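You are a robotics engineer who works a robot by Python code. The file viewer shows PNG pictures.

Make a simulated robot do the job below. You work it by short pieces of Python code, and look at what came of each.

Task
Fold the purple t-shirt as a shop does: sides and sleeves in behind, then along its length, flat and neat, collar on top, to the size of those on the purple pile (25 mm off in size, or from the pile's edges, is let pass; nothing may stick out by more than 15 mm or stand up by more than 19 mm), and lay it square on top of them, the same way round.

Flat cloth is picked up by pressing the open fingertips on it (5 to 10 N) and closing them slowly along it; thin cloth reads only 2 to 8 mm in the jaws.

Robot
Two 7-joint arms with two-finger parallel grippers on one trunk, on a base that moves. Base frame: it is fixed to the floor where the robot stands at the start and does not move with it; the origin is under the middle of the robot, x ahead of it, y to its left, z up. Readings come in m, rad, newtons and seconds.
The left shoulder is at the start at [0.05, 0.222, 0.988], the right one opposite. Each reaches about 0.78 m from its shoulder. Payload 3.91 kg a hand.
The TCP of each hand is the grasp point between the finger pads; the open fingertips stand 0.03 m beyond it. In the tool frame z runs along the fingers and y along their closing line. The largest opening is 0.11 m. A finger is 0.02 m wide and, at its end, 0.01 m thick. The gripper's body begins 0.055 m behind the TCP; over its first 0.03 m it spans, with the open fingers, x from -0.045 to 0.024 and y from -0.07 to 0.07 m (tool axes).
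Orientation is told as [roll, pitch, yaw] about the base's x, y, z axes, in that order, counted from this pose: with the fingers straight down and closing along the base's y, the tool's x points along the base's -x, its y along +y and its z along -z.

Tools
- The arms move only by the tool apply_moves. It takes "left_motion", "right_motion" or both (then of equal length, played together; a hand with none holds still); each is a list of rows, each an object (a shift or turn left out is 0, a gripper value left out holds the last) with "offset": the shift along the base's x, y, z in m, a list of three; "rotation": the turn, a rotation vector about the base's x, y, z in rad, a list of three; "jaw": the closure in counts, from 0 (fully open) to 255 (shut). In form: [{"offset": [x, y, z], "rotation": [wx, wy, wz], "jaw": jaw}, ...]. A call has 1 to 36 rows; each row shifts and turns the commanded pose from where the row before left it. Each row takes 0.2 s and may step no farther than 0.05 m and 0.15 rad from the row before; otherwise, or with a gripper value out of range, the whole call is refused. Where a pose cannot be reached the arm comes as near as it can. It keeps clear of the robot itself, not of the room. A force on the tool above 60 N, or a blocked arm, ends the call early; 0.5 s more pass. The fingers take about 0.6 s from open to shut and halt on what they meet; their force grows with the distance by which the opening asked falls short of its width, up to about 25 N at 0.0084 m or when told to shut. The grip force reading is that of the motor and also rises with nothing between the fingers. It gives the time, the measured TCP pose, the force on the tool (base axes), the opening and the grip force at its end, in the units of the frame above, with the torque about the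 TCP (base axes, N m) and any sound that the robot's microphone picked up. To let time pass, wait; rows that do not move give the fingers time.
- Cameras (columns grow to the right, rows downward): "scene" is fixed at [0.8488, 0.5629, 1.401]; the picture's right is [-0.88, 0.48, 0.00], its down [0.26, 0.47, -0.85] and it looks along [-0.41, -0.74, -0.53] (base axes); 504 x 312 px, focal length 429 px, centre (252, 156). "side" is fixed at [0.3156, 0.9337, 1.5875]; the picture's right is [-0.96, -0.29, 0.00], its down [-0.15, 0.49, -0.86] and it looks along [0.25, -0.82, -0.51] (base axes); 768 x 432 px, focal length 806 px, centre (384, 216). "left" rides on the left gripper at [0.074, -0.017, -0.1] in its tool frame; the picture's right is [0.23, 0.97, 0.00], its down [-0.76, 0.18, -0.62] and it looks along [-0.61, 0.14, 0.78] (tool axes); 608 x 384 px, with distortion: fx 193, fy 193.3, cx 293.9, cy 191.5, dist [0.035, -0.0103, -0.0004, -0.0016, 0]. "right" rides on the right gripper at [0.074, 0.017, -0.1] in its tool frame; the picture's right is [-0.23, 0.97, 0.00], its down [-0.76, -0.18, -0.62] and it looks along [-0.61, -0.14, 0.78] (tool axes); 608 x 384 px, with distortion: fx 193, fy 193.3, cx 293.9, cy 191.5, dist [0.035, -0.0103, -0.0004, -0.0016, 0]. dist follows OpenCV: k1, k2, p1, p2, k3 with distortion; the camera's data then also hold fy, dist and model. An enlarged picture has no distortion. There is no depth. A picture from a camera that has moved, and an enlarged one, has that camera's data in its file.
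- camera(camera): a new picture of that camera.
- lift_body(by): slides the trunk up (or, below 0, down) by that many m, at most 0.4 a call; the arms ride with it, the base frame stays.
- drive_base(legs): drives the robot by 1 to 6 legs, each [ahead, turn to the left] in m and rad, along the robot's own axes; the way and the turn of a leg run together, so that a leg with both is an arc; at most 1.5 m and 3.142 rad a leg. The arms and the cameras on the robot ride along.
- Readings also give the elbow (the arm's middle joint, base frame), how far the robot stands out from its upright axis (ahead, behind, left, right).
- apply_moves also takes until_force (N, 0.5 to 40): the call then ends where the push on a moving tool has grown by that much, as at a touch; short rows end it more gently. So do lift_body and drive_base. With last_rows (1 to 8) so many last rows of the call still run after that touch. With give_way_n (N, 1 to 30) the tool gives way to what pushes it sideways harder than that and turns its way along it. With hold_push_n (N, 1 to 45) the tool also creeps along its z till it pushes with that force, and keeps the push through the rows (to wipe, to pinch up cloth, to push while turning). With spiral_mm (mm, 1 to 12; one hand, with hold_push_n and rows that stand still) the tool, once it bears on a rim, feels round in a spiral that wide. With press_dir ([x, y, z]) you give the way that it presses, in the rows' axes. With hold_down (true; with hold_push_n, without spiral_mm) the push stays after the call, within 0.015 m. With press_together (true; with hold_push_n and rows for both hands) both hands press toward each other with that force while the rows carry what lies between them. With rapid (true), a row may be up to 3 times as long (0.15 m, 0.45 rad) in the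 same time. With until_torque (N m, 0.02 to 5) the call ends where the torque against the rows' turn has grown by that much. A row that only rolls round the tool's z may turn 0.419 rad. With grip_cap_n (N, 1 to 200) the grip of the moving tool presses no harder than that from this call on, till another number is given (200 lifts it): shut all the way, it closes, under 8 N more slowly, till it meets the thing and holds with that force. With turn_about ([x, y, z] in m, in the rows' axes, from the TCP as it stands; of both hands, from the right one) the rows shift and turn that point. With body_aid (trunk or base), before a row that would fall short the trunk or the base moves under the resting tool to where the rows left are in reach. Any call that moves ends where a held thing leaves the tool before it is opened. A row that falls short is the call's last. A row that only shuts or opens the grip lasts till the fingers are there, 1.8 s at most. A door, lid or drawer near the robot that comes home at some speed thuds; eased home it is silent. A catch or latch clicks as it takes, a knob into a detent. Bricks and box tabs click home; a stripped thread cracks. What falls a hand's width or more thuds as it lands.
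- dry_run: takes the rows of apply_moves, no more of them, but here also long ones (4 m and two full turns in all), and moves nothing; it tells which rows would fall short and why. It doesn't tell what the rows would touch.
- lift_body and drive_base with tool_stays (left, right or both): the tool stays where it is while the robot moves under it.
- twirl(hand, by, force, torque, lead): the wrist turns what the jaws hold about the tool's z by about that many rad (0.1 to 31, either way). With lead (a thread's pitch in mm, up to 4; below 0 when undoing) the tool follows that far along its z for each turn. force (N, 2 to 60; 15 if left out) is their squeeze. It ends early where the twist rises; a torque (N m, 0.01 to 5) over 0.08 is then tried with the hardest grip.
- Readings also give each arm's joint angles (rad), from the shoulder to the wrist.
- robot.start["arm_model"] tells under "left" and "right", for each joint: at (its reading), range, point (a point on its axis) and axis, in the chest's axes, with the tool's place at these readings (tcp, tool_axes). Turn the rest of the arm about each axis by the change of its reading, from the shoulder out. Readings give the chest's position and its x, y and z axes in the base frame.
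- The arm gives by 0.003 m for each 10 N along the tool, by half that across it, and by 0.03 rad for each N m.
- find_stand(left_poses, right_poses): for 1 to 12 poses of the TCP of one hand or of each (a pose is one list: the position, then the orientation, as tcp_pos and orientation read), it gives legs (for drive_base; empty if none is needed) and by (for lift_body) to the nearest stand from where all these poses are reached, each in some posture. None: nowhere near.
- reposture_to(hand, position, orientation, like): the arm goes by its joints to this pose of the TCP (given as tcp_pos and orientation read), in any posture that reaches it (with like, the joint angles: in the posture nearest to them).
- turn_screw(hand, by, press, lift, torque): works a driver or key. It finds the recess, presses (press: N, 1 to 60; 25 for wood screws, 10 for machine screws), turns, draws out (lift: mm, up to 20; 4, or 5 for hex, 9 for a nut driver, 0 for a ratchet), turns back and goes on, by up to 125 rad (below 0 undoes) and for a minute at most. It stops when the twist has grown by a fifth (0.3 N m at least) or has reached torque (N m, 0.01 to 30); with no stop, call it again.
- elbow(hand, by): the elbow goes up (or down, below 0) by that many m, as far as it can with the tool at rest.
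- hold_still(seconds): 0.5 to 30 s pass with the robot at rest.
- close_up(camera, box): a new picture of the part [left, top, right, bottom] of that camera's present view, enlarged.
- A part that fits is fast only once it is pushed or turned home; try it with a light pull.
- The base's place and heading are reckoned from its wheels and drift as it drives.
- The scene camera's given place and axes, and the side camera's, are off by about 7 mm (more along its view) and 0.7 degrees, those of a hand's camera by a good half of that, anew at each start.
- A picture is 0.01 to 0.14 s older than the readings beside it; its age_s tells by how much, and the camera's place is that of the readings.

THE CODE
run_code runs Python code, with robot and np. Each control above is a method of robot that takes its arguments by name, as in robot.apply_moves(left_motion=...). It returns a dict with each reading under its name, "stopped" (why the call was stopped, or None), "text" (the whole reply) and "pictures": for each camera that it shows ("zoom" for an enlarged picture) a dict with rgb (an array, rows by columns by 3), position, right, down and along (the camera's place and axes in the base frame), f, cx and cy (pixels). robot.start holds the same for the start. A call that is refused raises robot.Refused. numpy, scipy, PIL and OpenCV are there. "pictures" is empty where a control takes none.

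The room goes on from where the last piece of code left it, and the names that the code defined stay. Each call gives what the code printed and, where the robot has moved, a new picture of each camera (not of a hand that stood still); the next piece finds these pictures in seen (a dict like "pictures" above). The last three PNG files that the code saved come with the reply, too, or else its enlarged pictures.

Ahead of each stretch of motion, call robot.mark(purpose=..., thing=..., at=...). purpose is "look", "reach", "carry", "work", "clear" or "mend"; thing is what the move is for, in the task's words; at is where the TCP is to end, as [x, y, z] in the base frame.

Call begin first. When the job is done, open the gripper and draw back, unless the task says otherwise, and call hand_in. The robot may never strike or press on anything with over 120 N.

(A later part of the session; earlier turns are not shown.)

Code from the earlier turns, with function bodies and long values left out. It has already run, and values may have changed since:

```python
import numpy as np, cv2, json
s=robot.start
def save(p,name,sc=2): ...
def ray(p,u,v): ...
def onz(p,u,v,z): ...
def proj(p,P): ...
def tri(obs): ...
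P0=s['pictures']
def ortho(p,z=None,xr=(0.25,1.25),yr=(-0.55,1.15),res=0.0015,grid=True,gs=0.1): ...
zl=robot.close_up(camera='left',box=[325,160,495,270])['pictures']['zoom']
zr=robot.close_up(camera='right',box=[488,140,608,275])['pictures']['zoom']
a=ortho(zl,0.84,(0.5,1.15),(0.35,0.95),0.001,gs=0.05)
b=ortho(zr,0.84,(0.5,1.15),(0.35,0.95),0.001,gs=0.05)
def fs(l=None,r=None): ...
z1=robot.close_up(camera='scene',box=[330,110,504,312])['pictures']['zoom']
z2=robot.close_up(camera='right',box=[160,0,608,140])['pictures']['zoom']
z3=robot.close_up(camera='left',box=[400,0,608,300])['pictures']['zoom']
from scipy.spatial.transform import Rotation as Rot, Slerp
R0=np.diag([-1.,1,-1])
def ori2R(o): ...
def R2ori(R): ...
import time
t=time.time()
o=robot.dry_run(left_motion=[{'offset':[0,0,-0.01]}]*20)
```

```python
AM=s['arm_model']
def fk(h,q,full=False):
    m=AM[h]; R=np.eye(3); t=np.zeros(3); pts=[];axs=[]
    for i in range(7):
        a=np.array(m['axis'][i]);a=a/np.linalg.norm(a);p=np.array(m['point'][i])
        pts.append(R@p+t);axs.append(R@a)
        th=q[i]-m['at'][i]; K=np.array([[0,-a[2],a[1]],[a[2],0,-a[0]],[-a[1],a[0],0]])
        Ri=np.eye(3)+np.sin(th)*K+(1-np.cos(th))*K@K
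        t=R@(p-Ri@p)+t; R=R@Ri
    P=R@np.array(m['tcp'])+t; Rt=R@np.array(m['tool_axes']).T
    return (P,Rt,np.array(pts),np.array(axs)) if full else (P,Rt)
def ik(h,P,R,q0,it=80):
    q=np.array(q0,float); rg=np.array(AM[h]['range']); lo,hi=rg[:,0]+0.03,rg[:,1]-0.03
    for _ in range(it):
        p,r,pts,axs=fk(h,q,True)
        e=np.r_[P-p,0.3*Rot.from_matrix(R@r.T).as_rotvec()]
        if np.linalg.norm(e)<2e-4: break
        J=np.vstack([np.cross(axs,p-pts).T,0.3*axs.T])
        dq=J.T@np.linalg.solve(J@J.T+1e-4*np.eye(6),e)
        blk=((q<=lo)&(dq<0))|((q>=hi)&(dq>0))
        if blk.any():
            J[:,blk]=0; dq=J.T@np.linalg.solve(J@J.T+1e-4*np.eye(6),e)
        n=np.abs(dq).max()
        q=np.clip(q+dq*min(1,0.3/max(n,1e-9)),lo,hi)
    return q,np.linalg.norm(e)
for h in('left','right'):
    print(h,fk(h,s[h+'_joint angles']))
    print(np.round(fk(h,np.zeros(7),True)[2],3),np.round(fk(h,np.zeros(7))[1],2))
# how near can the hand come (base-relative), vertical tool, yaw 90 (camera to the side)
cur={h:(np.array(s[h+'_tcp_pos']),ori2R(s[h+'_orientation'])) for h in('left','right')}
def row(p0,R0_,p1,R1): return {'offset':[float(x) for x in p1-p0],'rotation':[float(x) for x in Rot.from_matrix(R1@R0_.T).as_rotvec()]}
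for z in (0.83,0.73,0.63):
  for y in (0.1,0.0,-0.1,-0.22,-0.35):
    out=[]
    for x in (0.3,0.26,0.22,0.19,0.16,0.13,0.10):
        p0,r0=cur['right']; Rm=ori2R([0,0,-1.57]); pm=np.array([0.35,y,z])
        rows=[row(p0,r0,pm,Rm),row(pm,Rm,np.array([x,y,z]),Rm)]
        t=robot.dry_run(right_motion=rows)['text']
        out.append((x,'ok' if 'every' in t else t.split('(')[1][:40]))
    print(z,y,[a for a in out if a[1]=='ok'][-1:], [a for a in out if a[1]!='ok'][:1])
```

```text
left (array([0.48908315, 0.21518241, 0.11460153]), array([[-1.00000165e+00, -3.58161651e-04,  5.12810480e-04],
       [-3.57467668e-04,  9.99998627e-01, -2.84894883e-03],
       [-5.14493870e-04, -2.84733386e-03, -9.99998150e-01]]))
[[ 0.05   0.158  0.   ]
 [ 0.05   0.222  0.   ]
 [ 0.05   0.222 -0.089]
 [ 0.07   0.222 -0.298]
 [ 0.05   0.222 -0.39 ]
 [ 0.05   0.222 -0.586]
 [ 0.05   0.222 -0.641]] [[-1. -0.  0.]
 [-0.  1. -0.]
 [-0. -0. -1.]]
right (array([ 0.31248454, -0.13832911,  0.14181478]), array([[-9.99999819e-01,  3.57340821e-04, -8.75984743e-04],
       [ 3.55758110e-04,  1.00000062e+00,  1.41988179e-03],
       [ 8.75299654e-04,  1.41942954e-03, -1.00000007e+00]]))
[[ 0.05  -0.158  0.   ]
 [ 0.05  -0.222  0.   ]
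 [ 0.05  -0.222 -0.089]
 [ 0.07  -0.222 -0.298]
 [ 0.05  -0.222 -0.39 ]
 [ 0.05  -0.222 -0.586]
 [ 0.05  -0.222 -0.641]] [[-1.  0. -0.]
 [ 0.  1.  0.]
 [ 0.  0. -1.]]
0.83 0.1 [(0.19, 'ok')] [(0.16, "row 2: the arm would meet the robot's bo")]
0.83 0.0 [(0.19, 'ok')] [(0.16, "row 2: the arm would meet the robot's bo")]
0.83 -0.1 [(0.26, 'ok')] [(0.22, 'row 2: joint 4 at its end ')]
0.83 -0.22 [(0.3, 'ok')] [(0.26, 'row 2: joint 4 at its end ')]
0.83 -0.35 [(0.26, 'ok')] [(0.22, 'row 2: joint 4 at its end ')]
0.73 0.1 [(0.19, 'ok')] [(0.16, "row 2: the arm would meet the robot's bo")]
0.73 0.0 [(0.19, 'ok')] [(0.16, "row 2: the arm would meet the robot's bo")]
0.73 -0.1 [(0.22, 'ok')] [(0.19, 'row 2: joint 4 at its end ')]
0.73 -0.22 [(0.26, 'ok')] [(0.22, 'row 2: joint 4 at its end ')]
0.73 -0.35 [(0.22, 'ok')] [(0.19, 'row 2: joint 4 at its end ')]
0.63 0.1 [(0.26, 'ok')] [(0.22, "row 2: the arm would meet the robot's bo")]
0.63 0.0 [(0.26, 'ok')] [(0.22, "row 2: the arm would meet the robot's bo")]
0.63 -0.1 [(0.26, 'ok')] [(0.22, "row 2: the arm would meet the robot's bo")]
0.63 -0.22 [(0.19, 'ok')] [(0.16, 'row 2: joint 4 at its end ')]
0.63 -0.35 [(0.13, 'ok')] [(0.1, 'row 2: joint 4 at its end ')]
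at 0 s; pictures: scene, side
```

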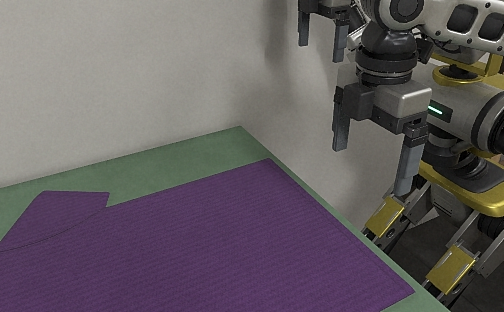

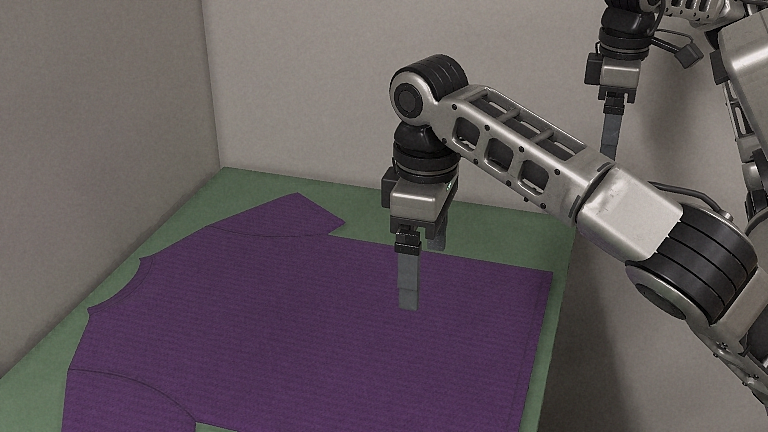

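```python
sc=P0['scene']
z1=robot.close_up(camera='scene',box=[380,60,504,260])['pictures']['zoom']
im=cv2.resize(z1['rgb'],None,fx=3,fy=3,interpolation=cv2.INTER_CUBIC).copy()
def drawpts(im,p,pts,sc_,col=(255,0,0),lab=None):
    for i,P in enumerate(pts):
        u,v=proj(p,P)*sc_
        if abs(u)<5000: cv2.circle(im,(int(u),int(v)),3,col,-1); cv2.putText(im,lab[i] if lab else '',(int(u)+4,int(v)),0,0.45,col,1)
zs=[0.6,0.7,0.75,0.8,0.85,0.9,1.0]
drawpts(im,z1,[[0,0,z] for z in zs],3,(255,0,0),[str(z) for z in zs])
drawpts(im,z1,[[0.1,0,z] for z in zs],3,(0,255,0),[str(z) for z in zs])
drawpts(im,z1,[[0.1,0.15,z] for z in zs],3,(0,255,255),[str(z) for z in zs])
save(im,'a.png',1)
z2=robot.close_up(camera='side',box=[600,0,768,432])['pictures']['zoom']
print(z2['rgb'].shape)
save(z2,'b.png',2)
```

```text
(432, 768, 3)
at 0 s; pictures: a.png, b.png
```

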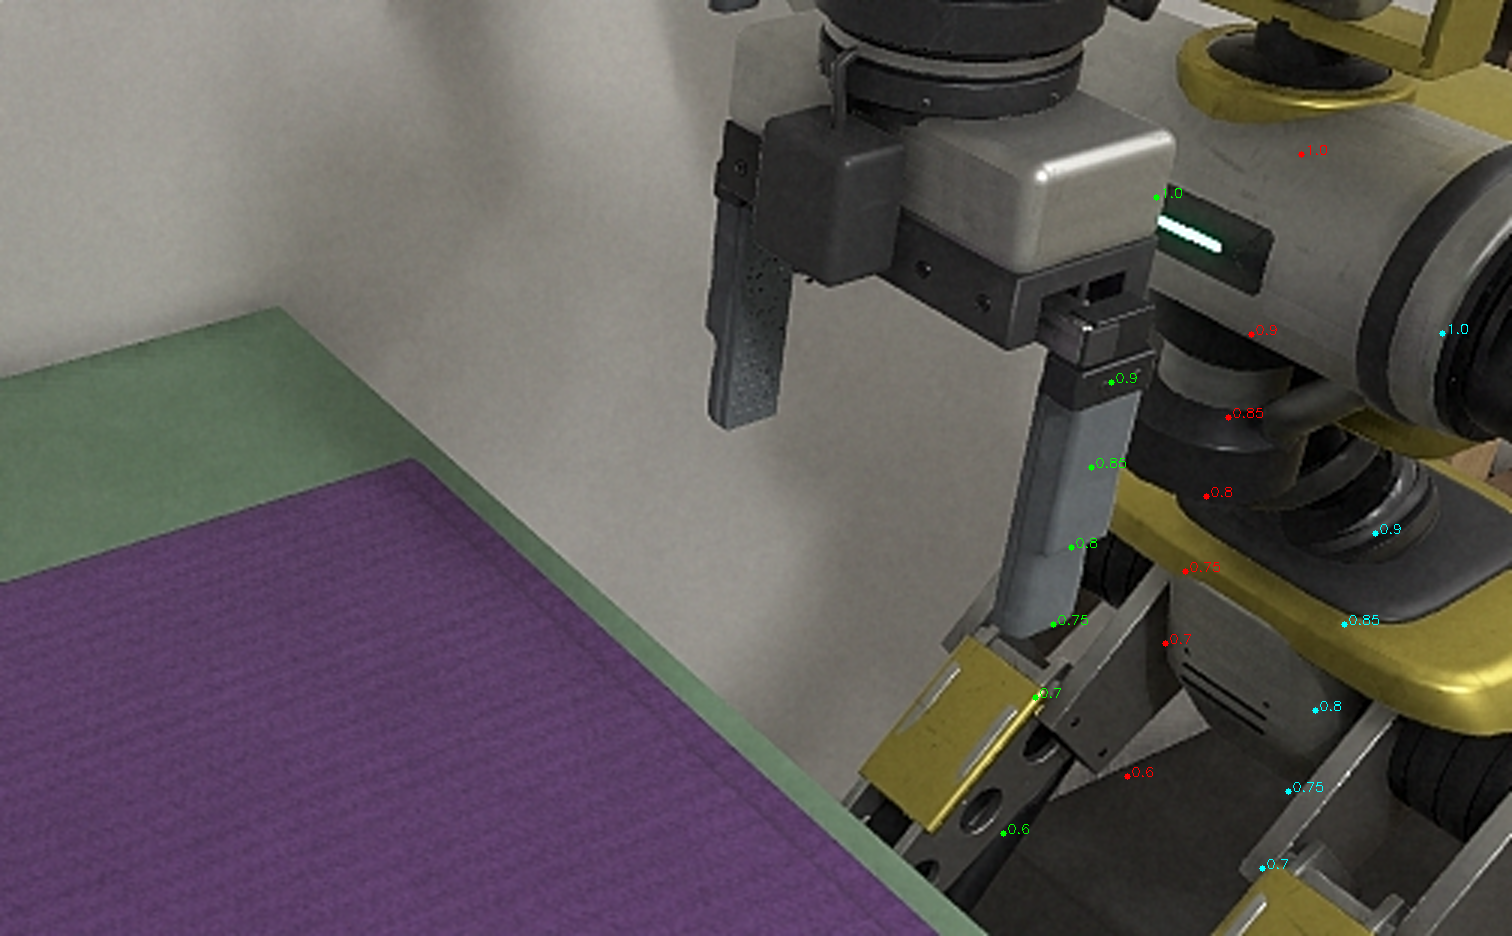

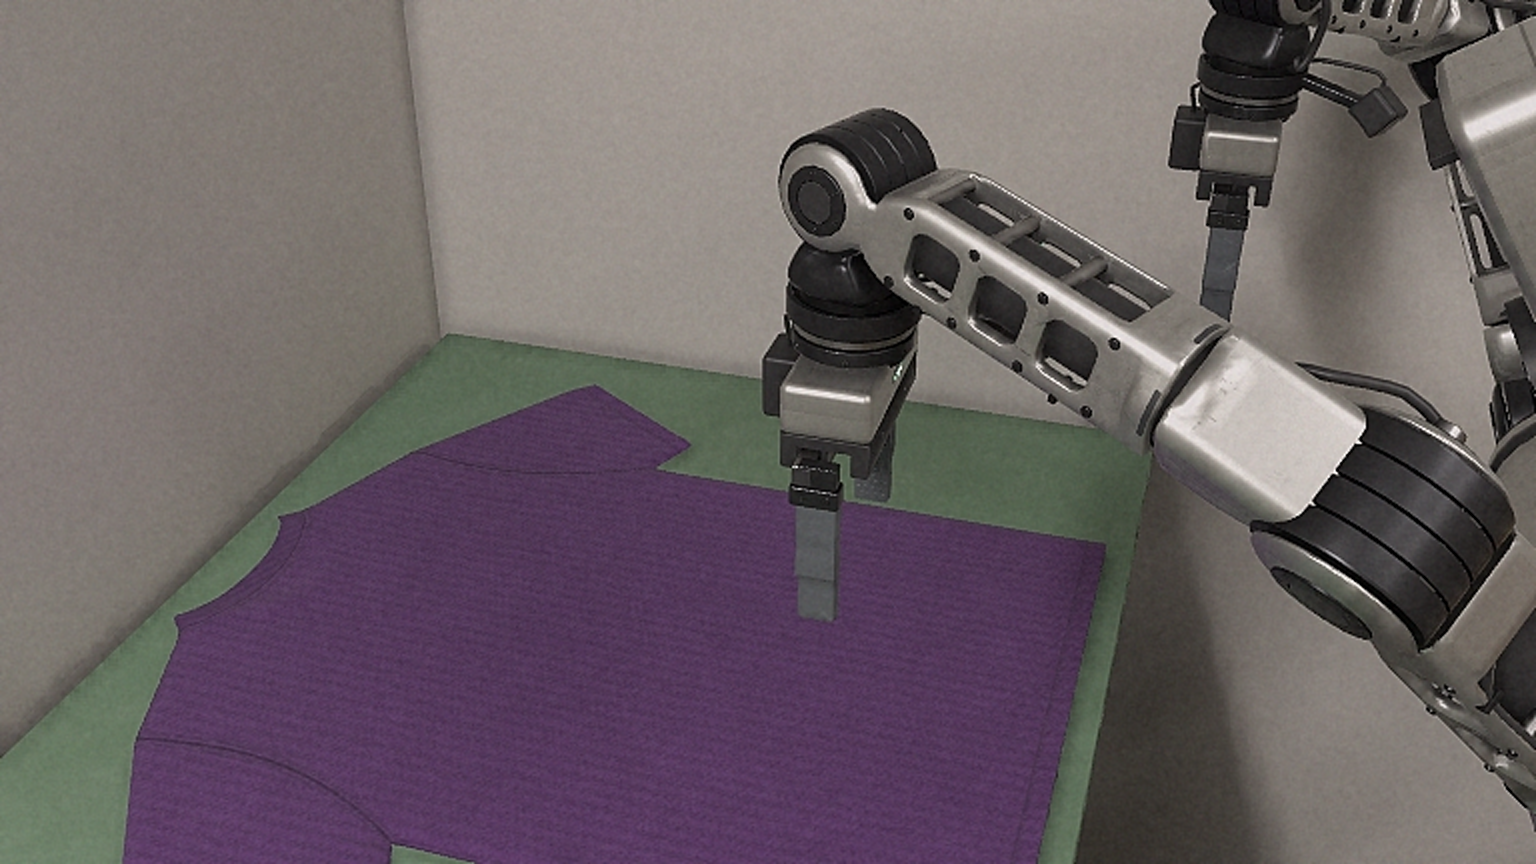

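```python
z1=robot.close_up(camera='scene',box=[330,110,504,312])['pictures']['zoom']
def mirror_tri(p,uvR,uvL):
    o1,d1=ray(p,*uvR);o2,d2=ray(p,*uvL);M=np.array([1,-1,1]);o1=o1*M;d1=d1*M
    A=np.zeros((3,3));b=np.zeros(3)
    for o,d in((o1,d1),(o2,d2)):
        K=np.eye(3)-np.outer(d,d);A+=K;b+=K@o
    return np.linalg.solve(A,b)
print('thigh plate top outer',mirror_tri(z1,(650/2,265/2),(920/2,462/2)),'inner',mirror_tri(z1,(698/2,300/2),(853/2,415/2)))
print('thigh plate bottom inner',mirror_tri(z1,(622/2,393/2),(768/2,517/2)))
print('thigh top inner',mirror_tri(z1,(782/2,225/2),(915/2,312/2)))
for z in(0.74,0.77,0.8): print(z,'pelvis',[np.round(onz(z1,u/2,v/2,z),3) for u,v in[(750,170),(860,245),(960,300),(1005,295)]])
print('wall foot',[np.round(onz(P0['right'],u/2,v/2,0.0),3) for u,v in[(428,0),(470,130),(503,218)]])
print('wall skirting top',[np.round(onz(P0['right'],u/2,v/2,0.08),3) for u,v in[(410,0),(450,120)]])
zs=robot.close_up(camera='side',box=[40,150,400,352])['pictures']['zoom']
save(zs,'a.png',2)
save(ortho(P0['side'],0.803,(0.3,1.15),(-0.5,0.45),0.001,gs=0.05),'b.png',1)
save(ortho(P0['scene'],0.803,(0.3,1.15),(-0.5,0.45),0.001,gs=0.05),'c.png',1)
```

```text
thigh plate top outer [-0.024365    0.15345049  0.59437429] inner [-0.02297341  0.08915646  0.59477748]
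thigh plate bottom inner [0.05488193 0.08954907 0.5102147 ]
thigh top inner [-0.09458778  0.07245241  0.66846331]
0.74 pelvis [array([-0.044, -0.084,  0.74 ]), array([-0.037,  0.041,  0.74 ]), array([-0.046,  0.128,  0.74 ]), array([-0.083,  0.141,  0.74 ])]
0.77 pelvis [array([-0.004, -0.055,  0.77 ]), array([0.003, 0.064, 0.77 ]), array([-0.005,  0.147,  0.77 ]), array([-0.04,  0.16,  0.77])]
0.8 pelvis [array([ 0.037, -0.025,  0.8  ]), array([0.043, 0.088, 0.8  ]), array([0.035, 0.167, 0.8  ]), array([0.002, 0.179, 0.8  ])]
wall foot [array([ 0.046, -0.442,  0.   ]), array([ 0.291, -0.452,  0.   ]), array([ 0.517, -0.448,  0.   ])]
wall skirting top [array([ 0.05 , -0.457,  0.08 ]), array([ 0.258, -0.469,  0.08 ])]
at 0 s; pictures: a.png, b.png, c.png
```

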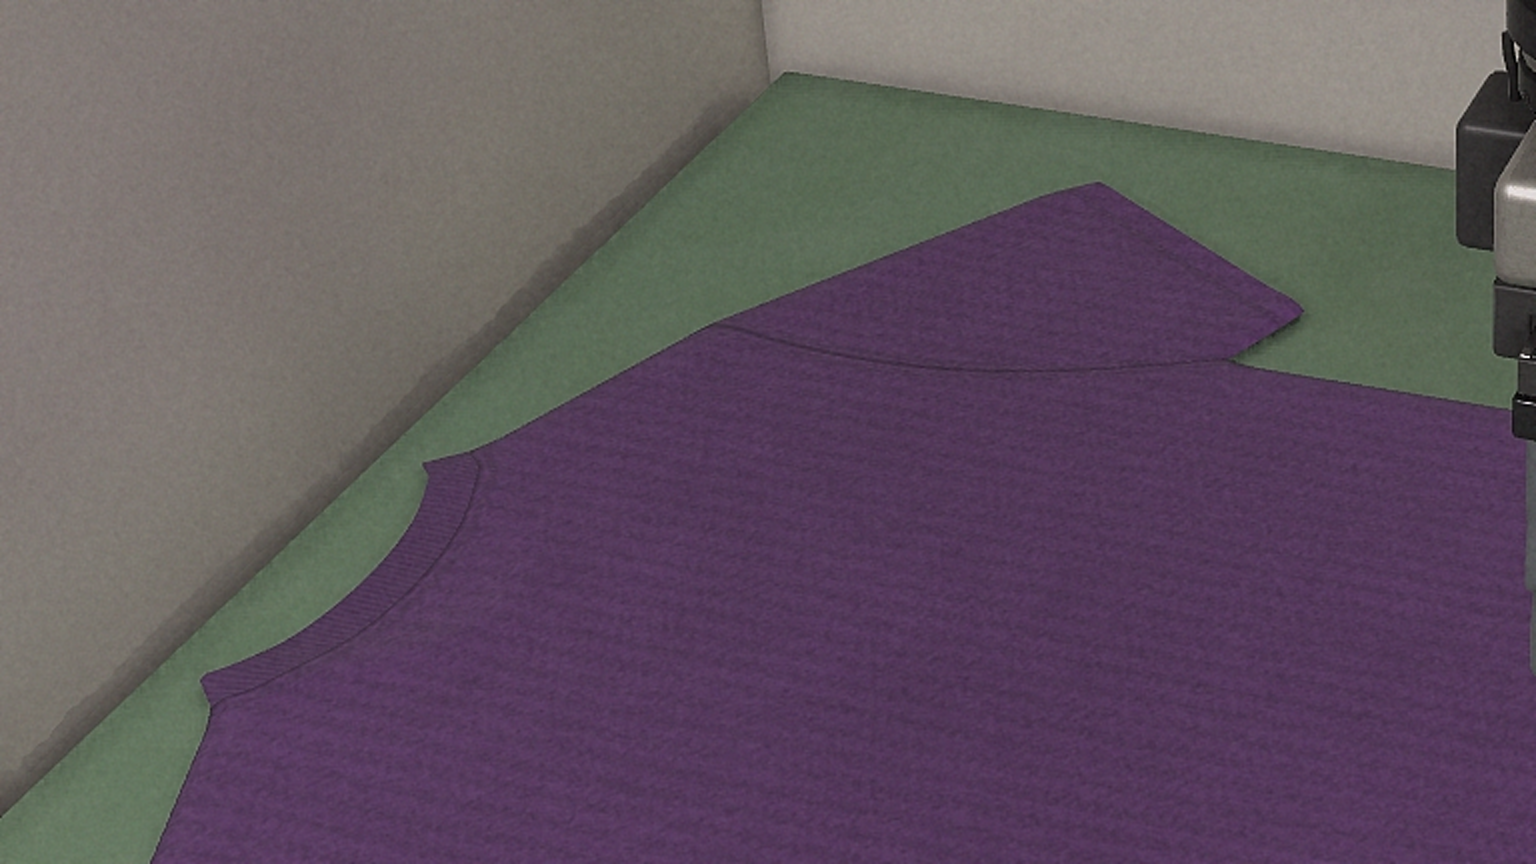

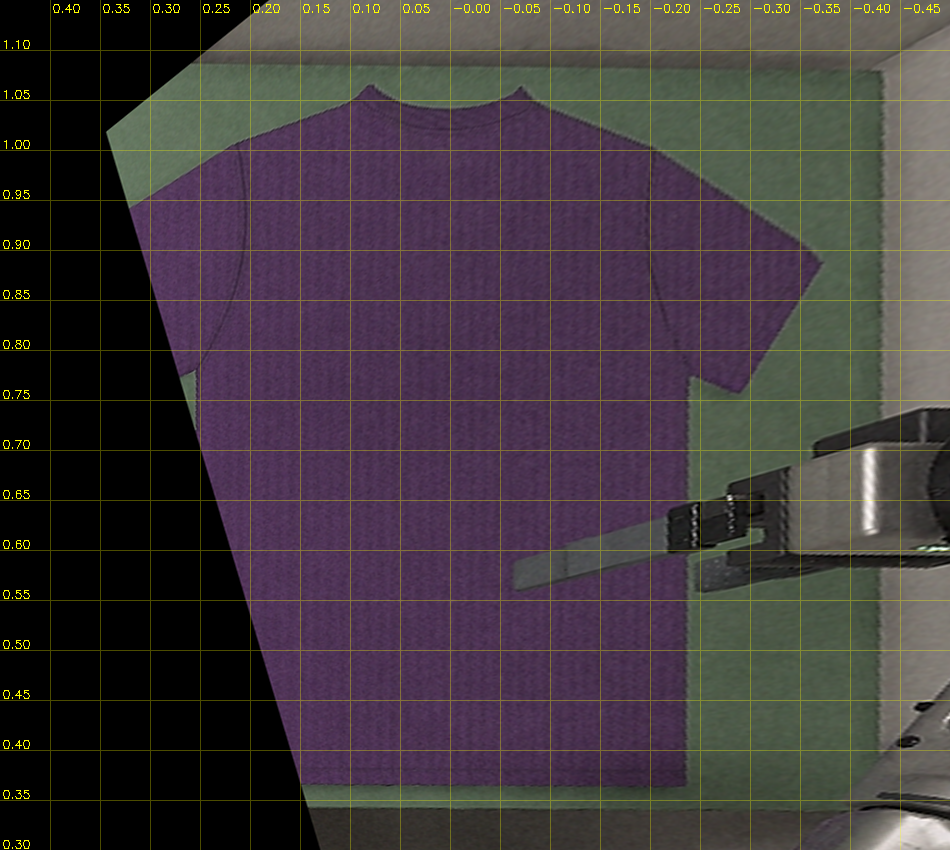

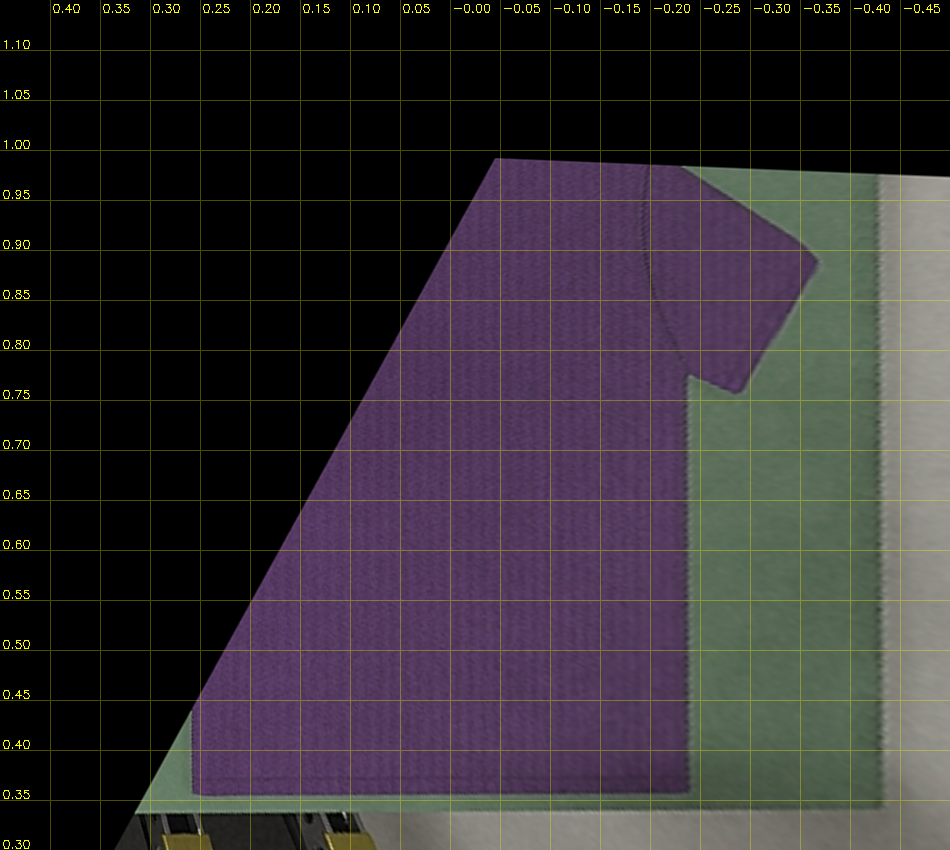

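```python
def tipcorners(r,h):
    P=np.array(r[h+'_tcp_pos']);R=ori2R(r[h+'_orientation']);w=r[h+'_gripper_width']/2
    return np.array([P+R@np.array([sx*0.01,sy*(w+t),0.03]) for sy in(-1,1) for t in(0,0.01) for sx in(-1,1)])
def showtips(cam,r,h,half=40,name='a.png'):
    p=robot.camera(camera=cam)['pictures'][cam]
    C=tipcorners(r,h);uv=proj(p,C);c=uv.mean(0);H,W=p['rgb'].shape[:2]
    half=max(half,np.abs(uv-c).max()*1.3)
    box=[int(max(0,c[0]-half*1.5)),int(max(0,c[1]-half)),int(min(W,c[0]+half*1.5)),int(min(H,c[1]+half))]
    z=robot.close_up(camera=cam,box=box)['pictures']['zoom']
    im=cv2.resize(z['rgb'],None,fx=2,fy=2,interpolation=cv2.INTER_CUBIC).copy()
    for i,(u,v) in enumerate(proj(z,C)*2): cv2.circle(im,(int(u),int(v)),2,(255,0,0),-1);cv2.putText(im,str(i),(int(u)+3,int(v)+10),0,0.4,(255,255,0),1)
    save(im,name,1); return z
ta=showtips('scene',s,'left',30,'a.png');tb=showtips('side',s,'left',45,'b.png');tc=showtips('scene',s,'right',22,'c.png')
for z in(ta,tb,tc):print(z['f'],z['cx'],z['cy'])
```

```text
1324.0 -89.3 101.9
3869.4 223.2 -72.0
2266.5 -81.2 692.7
at 0 s; pictures: a.png, b.png, c.png
```

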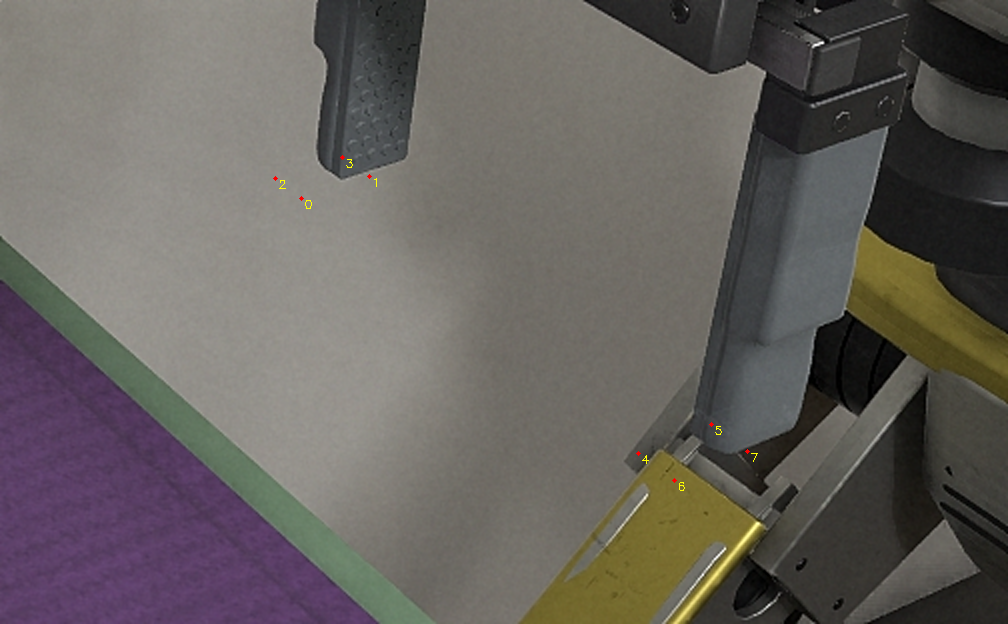

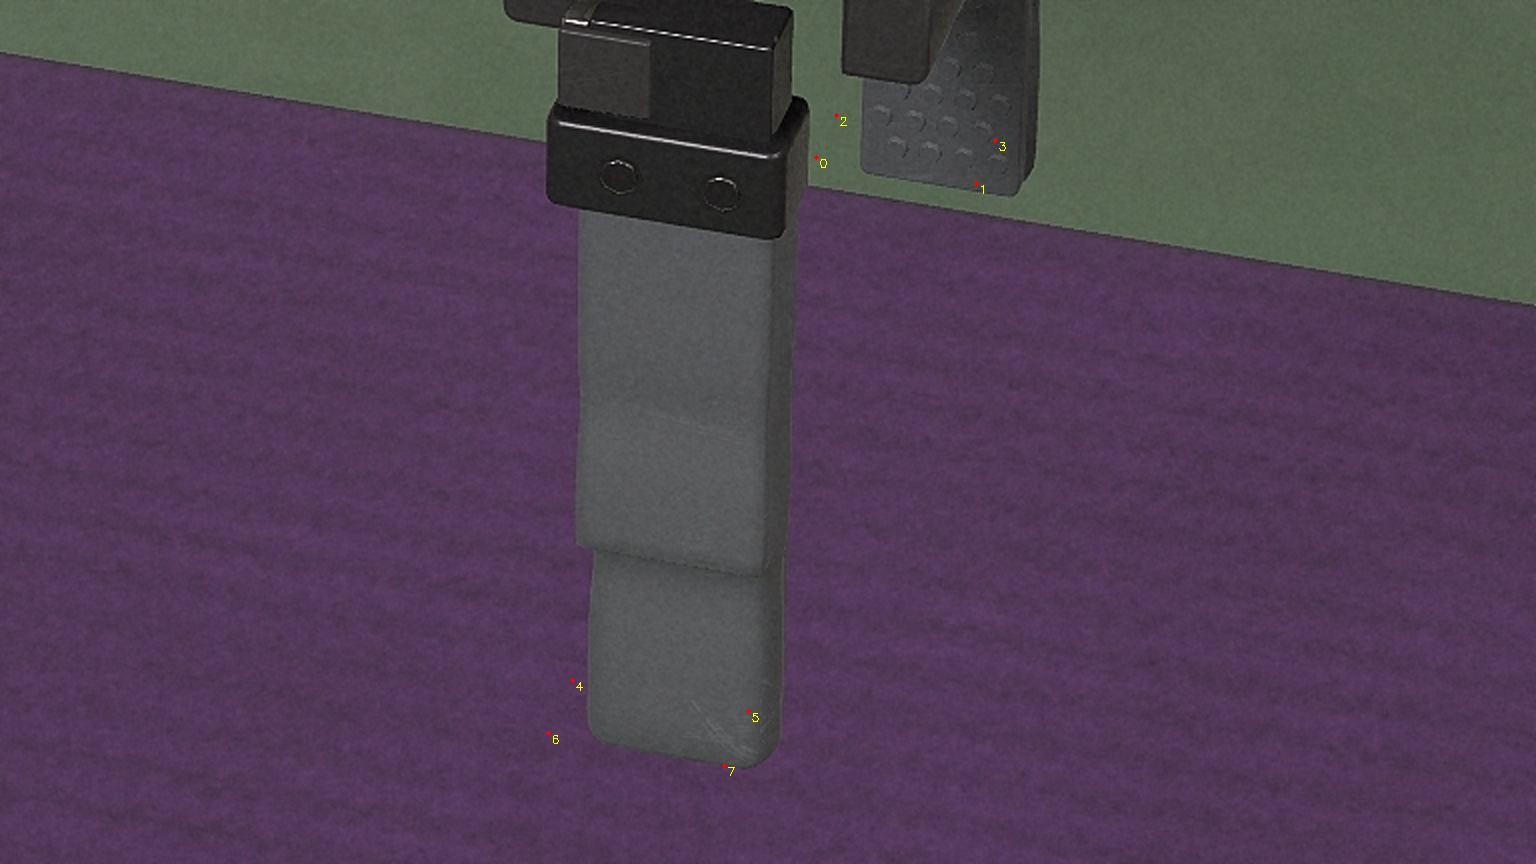

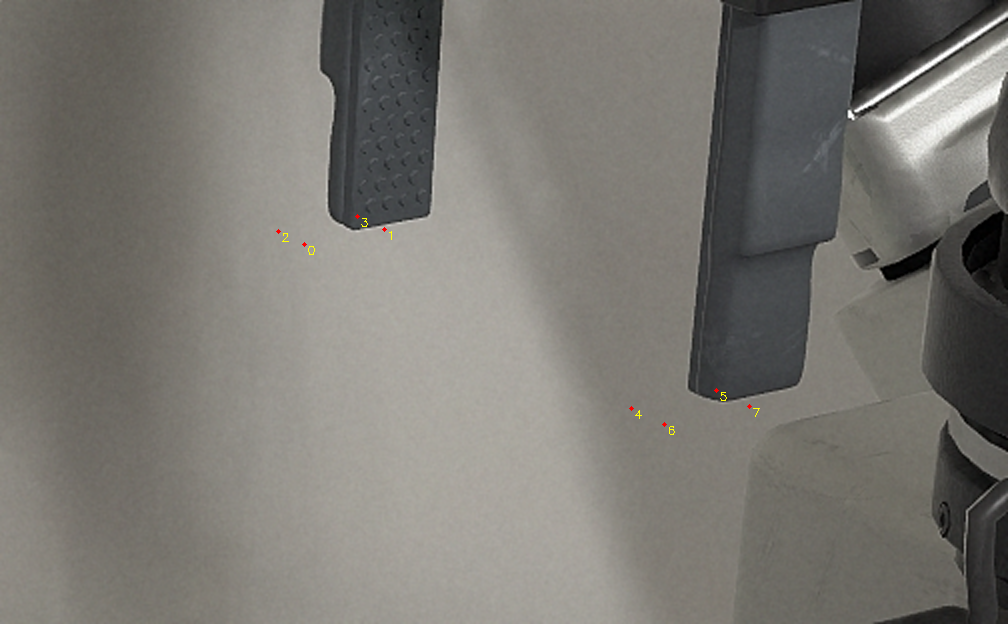

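```python
def zoomtips(cam,r,h,idx,half=40):
    p=robot.camera(camera=cam)['pictures'][cam]
    C=tipcorners(r,h)[idx];uv=proj(p,C);c=uv.mean(0)
    box=[int(c[0]-half*1.58),int(c[1]-half),int(c[0]+half*1.58),int(c[1]+half)]
    z=robot.close_up(camera=cam,box=box)['pictures']['zoom']
    im=z['rgb'].copy()
    for i,(u,v) in zip(idx,proj(z,C)): cv2.circle(im,(int(u),int(v)),2,(255,0,0),-1);cv2.putText(im,str(i),(int(u)+3,int(v)+10),0,0.4,(255,255,0),1)
    return z,im
ZZ={};ims=[]
for h in('left','right'):
    rw=[]
    for k,idx in enumerate(([0,1,2,3],[4,5,6,7])):
        z,im=zoomtips(h,s,h,idx,34);ZZ[h,k]=z;rw.append(im)
    ims.append(np.hstack(rw))
save(np.vstack(ims),'a.png',1)
```

```text
at 0 s; pictures: a.png
```

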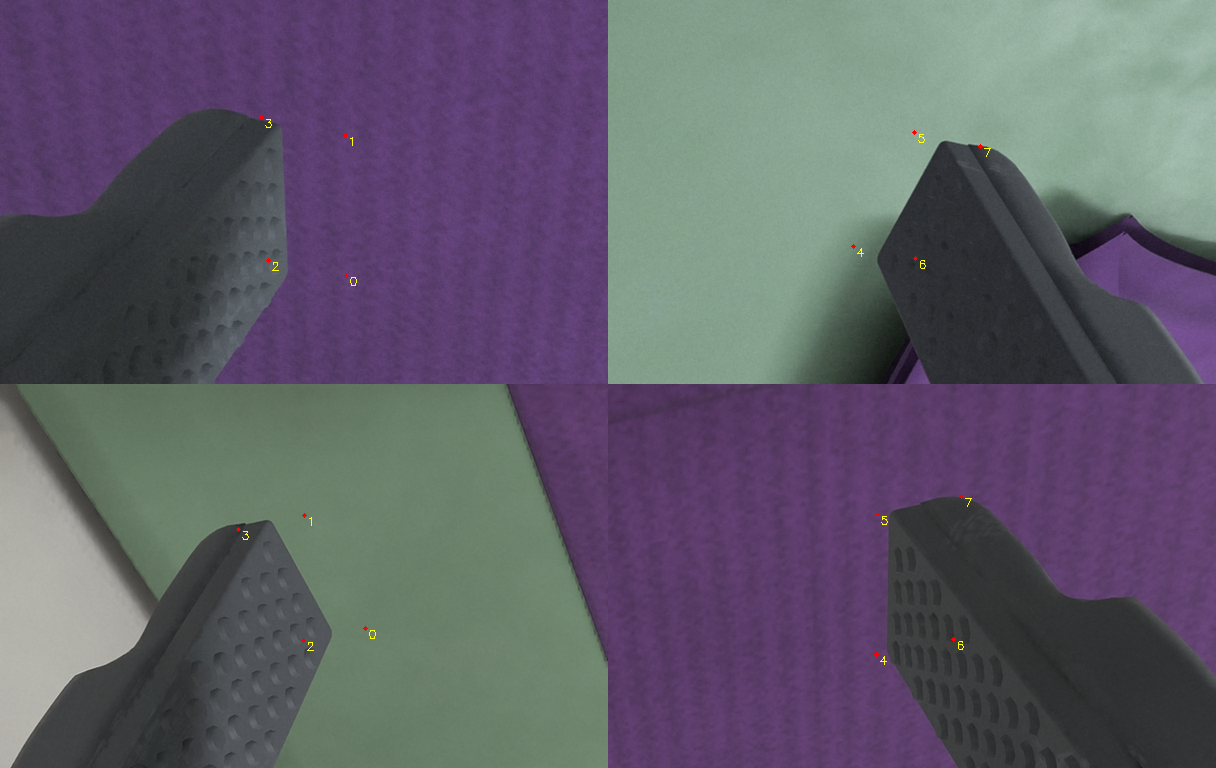

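```python
LM={'hemR':(0.362,-0.24),'hemL':(0.362,0.256),'slRtip':(0.888,-0.372),'slRlow':(0.758,-0.29),'pitR':(0.775,-0.24),'pitL':(0.78,0.254),'tabR':(0.34,-0.433)}
vis={'scene':['hemR','hemL','slRtip','slRlow','pitR','tabR'],'side':['hemR','slRtip','slRlow','pitR','pitL'],'left':['slRtip','slRlow','pitL'],'right':['hemR','hemL','tabR']}
ZL={};tiles=[]
for cam,ks in vis.items():
    p=P0[cam];H,W=p['rgb'].shape[:2]
    for k in ks:
        c=proj(p,[*LM[k],0.803]);hw=W/12;hh=H/12
        l=np.clip(c[0]-hw,0,W-2*hw);t=np.clip(c[1]-hh,0,H-2*hh)
        z=robot.close_up(camera=cam,box=[int(l),int(t),int(l+2*hw),int(t+2*hh)])['pictures']['zoom']
        cc=proj(z,[*LM[k],0.803]);h2,w2=z['rgb'].shape[:2]
        l=int(np.clip(cc[0]-120,0,w2-240));t=int(np.clip(cc[1]-120,0,h2-240))
        z=dict(z);z['rgb']=z['rgb'][t:t+240,l:l+240];z['cx']-=l;z['cy']-=t
        ZL[cam,k]=z;im=z['rgb'].copy();cv2.putText(im,cam+' '+k,(3,14),0,0.5,(255,255,0),1);tiles.append(im)
while len(tiles)%6: tiles.append(np.zeros((240,240,3),np.uint8))
save(np.vstack([np.hstack(tiles[i:i+6]) for i in range(0,len(tiles),6)]),'a.png',1)
print(list(ZL))
```

```text
[('scene', 'hemR'), ('scene', 'hemL'), ('scene', 'slRtip'), ('scene', 'slRlow'), ('scene', 'pitR'), ('scene', 'tabR'), ('side', 'hemR'), ('side', 'slRtip'), ('side', 'slRlow'), ('side', 'pitR'), ('side', 'pitL'), ('left', 'slRtip'), ('left', 'slRlow'), ('left', 'pitL'), ('right', 'hemR'), ('right', 'hemL'), ('right', 'tabR')]
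at 0 s; pictures: a.png
```

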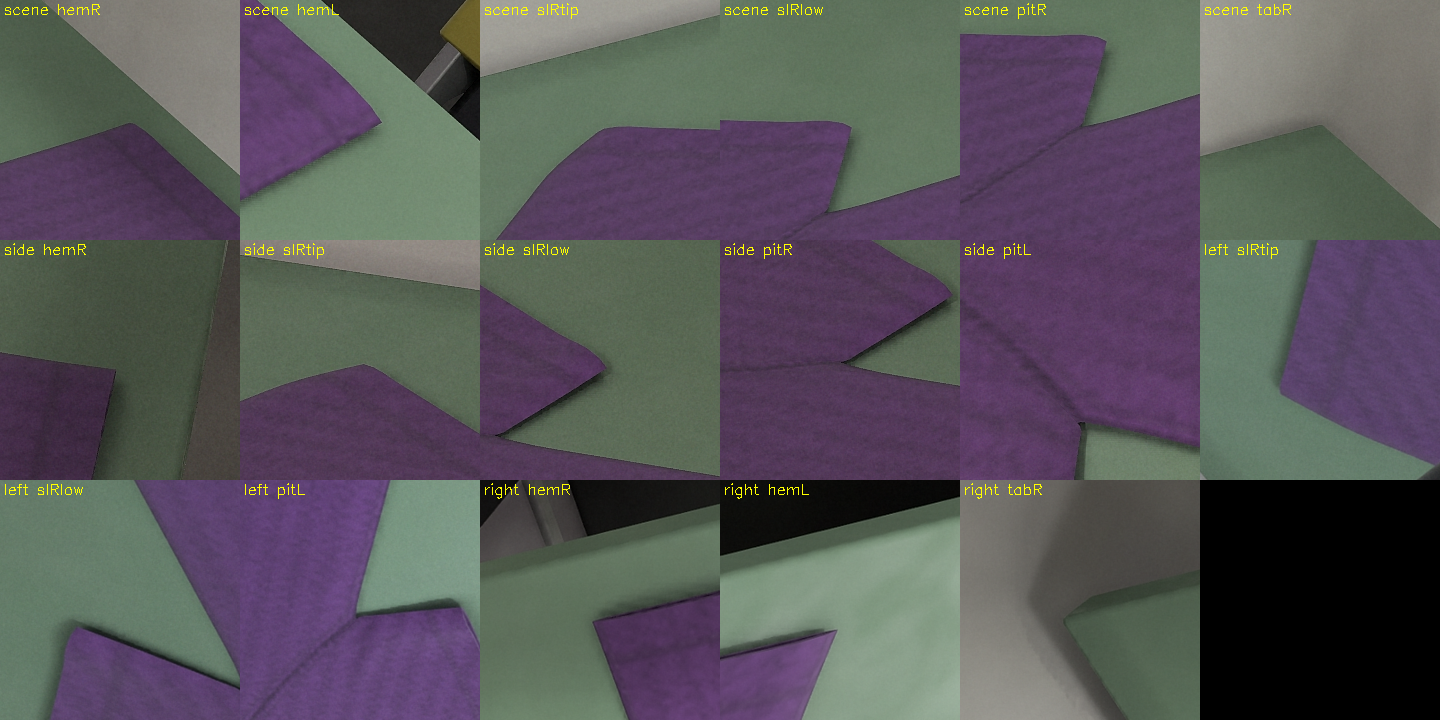

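```python
from scipy.optimize import least_squares
picks=[(132,122),(381,122),(603,128),(852,126),(1081,128),(1322,125),(116,370),(366,364),(608,369),(842,363),(1081,423),(1280,392),(74,624),(356,615),(593,622),(837,630),(1064,622)]
OBS=[]  # (cam, picture, point(name or xyz), u, v, sigma in zoom px)
for (key,z),(u,v) in zip(ZL.items(),picks): OBS.append((key[0],z,key[1],u%240,v%240,4.0))
CL=tipcorners(s,'left');CR=tipcorners(s,'right')
for i,(u,v) in {0:(340,180),1:(408,159),7:(798,430)}.items(): OBS.append(('scene',ta,CL[i],u/2,v/2,2.5))
for i,(u,v) in {0:(860,171),1:(1020,198),6:(588,742),7:(768,773)}.items(): OBS.append(('side',tb,CL[i],u/2,v/2,5))
for i,(u,v) in {0:(351,231),1:(430,215),4:(688,390),7:(802,385)}.items(): OBS.append(('scene',tc,CR[i],u/2,v/2,3))
for i,(u,v) in {1:(283,124),0:(289,274)}.items(): OBS.append(('left',ZZ['left',0],CL[i],u,v,5))
for i,(u,v) in {5:(942-608,138),4:(875-608,260)}.items(): OBS.append(('left',ZZ['left',1],CL[i],u,v,5))
for i,(u,v) in {1:(271,518-384),0:(334,634-384)}.items(): OBS.append(('right',ZZ['right',0],CR[i],u,v,5))
for i,(u,v) in {5:(889-608,510-384),4:(887-608,660-384)}.items(): OBS.append(('right',ZZ['right',1],CR[i],u,v,5))
OBS.append(('left',zl,'pileC',571/2,162/2,3));OBS.append(('right',zr,'pileC',1037/2,121/2,3))
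CAMS=['scene','side','left','right']
CORR={c:np.zeros(6) for c in CAMS}
def fix(p,cam,c=None):
    c=CORR[cam] if c is None else c
    M=np.array([p['right'],p['down'],p['along']],float).T
    q=dict(p);q['position']=np.array(p['position'])+M@c[:3];M=M@Rot.from_rotvec(c[3:]).as_matrix()
    q['right'],q['down'],q['along']=M.T;return q
def BA(ztab=None,verbose=True):
    names=sorted({o[2] for o in OBS if isinstance(o[2],str)})
    init={**{k:[*v,0.803] for k,v in LM.items()},'pileC':[0.62,0.51,0.83]}
    def res(x):
        r=[]
        for i,c in enumerate(CAMS):
            k=1 if i<2 else 0.6
            r+=list(x[6*i:6*i+6]/(k*np.array([.005,.005,.012,.009,.009,.009])))
        for cam,z,P,u,v,sg in OBS:
            if isinstance(P,str): j=25+3*names.index(P);P=x[j:j+3]
            i=CAMS.index(cam);r+=list((proj(fix(z,cam,x[6*i:6*i+6]),P)-[u,v])/sg)
        for j,n in enumerate(names):
            if n in LM: r.append((x[25+3*j+2]-x[24]-(0 if n=='tabR' else 0.004))/0.0015)
        if ztab: r.append((x[24]-ztab)/0.0007)
        return np.array(r)
    x0=np.r_[np.zeros(24),0.8,np.ravel([init[n] for n in names])]
    o=least_squares(res,x0)
    for i,c in enumerate(CAMS): CORR[c]=o.x[6*i:6*i+6]
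    if verbose:
        print('rms',np.sqrt(np.mean(o.fun**2)),'ztab',o.x[24])
        for c in CAMS: print(c,np.round(CORR[c][:3]*1000,1),np.round(np.degrees(CORR[c][3:]),2))
        for j,n in enumerate(names): print(n,np.round(o.x[25+3*j:28+3*j],4))
    return o
o=BA()
```

```text
rms 0.3875803765294603 ztab 0.7978336818001355
scene [-4.   4.8  1.6] [ 0.17 -0.45  0.38]
side [ 0.1  2.  -3.5] [ 0.22 -0.34 -0.19]
left [ 1.4 -2.2 13.7] [0.08 0.06 0.22]
right [ 1.3 -1.3  7.6] [ 0.09  0.16 -0.13]
hemL [0.3706 0.2549 0.8018]
hemR [ 0.3708 -0.242   0.802 ]
pileC [0.6239 0.5108 0.8242]
pitL [0.786  0.256  0.8014]
pitR [ 0.786  -0.244   0.8016]
slRlow [ 0.7659 -0.2922  0.802 ]
slRtip [ 0.8993 -0.3759  0.8022]
tabR [ 0.3498 -0.4415  0.7979]
at 0 s; pictures: none, as the robot has not moved
```

```python
ZT=0.799
fl,fr=fix(zl,'left'),fix(zr,'right')
print(tri([(fl,577/2,142/2),(fr,1019/2,94/2)]))
print('print P',tri([(fl,318/2,545/2),(fr,803/2,455/2)]))
for z in (0.82,0.83):
    print(z,[np.round(onz(fl,u/2,v/2,z)[:2],3) for u,v in[(571,162),(955,224),(1055,345),(835,570),(315,320),(150,630)]])
    print(z,[np.round(onz(fr,u/2,v/2,z)[:2],3) for u,v in[(1037,121),(830,245),(595,608),(630,640),(910,603),(1110,570),(1215,490)]])
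print('pile foot',[np.round(onz(fl,u/2,v/2,0.802)[:2],3) for u,v in[(300,297),(103,625)]],[np.round(onz(fr,u/2,v/2,0.802)[:2],3) for u,v in[(780,216),(545,557)]])
fz=fix(zs,'side')
print('collar/shoulder',[np.round(onz(fz,u/2,v/2,0.802)[:2],3) for u,v in[(423,463),(201,680),(475,452),(212,707),(712,323)]],'table far corner',onz(fz,786/2,72/2,ZT))
print('left sleeve',[np.round(onz(fix(P0['left'],'left'),u/2,v/2,0.802)[:2],3) for u,v in[(602,412),(631,480)]])
a=ortho(fl,0.826,(0.55,1.12),(0.38,0.92),0.001,gs=0.05);b=ortho(fr,0.826,(0.55,1.12),(0.38,0.92),0.001,gs=0.05)
save(np.hstack([a,b]),'o.png',1.3)
```

```text
(array([0.62601036, 0.52490795, 0.80452245]), [array([ 1. , -0.7]), array([-1. ,  0.9])])
print P (array([0.81075875, 0.50688941, 0.83997592]), [array([ 0.6, -1. ]), array([-0.3,  1. ])])
0.82 [array([0.626, 0.514]), array([0.62 , 0.661]), array([0.661, 0.741]), array([0.799, 0.754]), array([0.713, 0.463]), array([0.909, 0.477])]
0.82 [array([0.628, 0.517]), array([0.682, 0.471]), array([0.965, 0.494]), array([1.007, 0.531]), array([1.002, 0.676]), array([0.992, 0.77 ]), array([0.921, 0.774])]
0.83 [array([0.621, 0.506]), array([0.614, 0.649]), array([0.655, 0.727]), array([0.789, 0.739]), array([0.705, 0.456]), array([0.896, 0.47 ])]
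0.83 [array([0.618, 0.502]), array([0.672, 0.457]), array([0.947, 0.479]), array([0.988, 0.514]), array([0.983, 0.657]), array([0.973, 0.748]), array([0.905, 0.752])]
pile foot [array([0.717, 0.465]), array([0.934, 0.467])] [array([0.678, 0.465]), array([0.933, 0.468])]
collar/shoulder [array([ 1.074, -0.071]), array([1.074, 0.084]), array([ 1.058, -0.084]), array([1.06 , 0.097]), array([ 1.013, -0.206])] table far corner [ 1.09596926 -0.44174639  0.799     ]
left sleeve [array([0.769, 0.302]), array([0.902, 0.385])]
at 0 s; pictures: o.png
```

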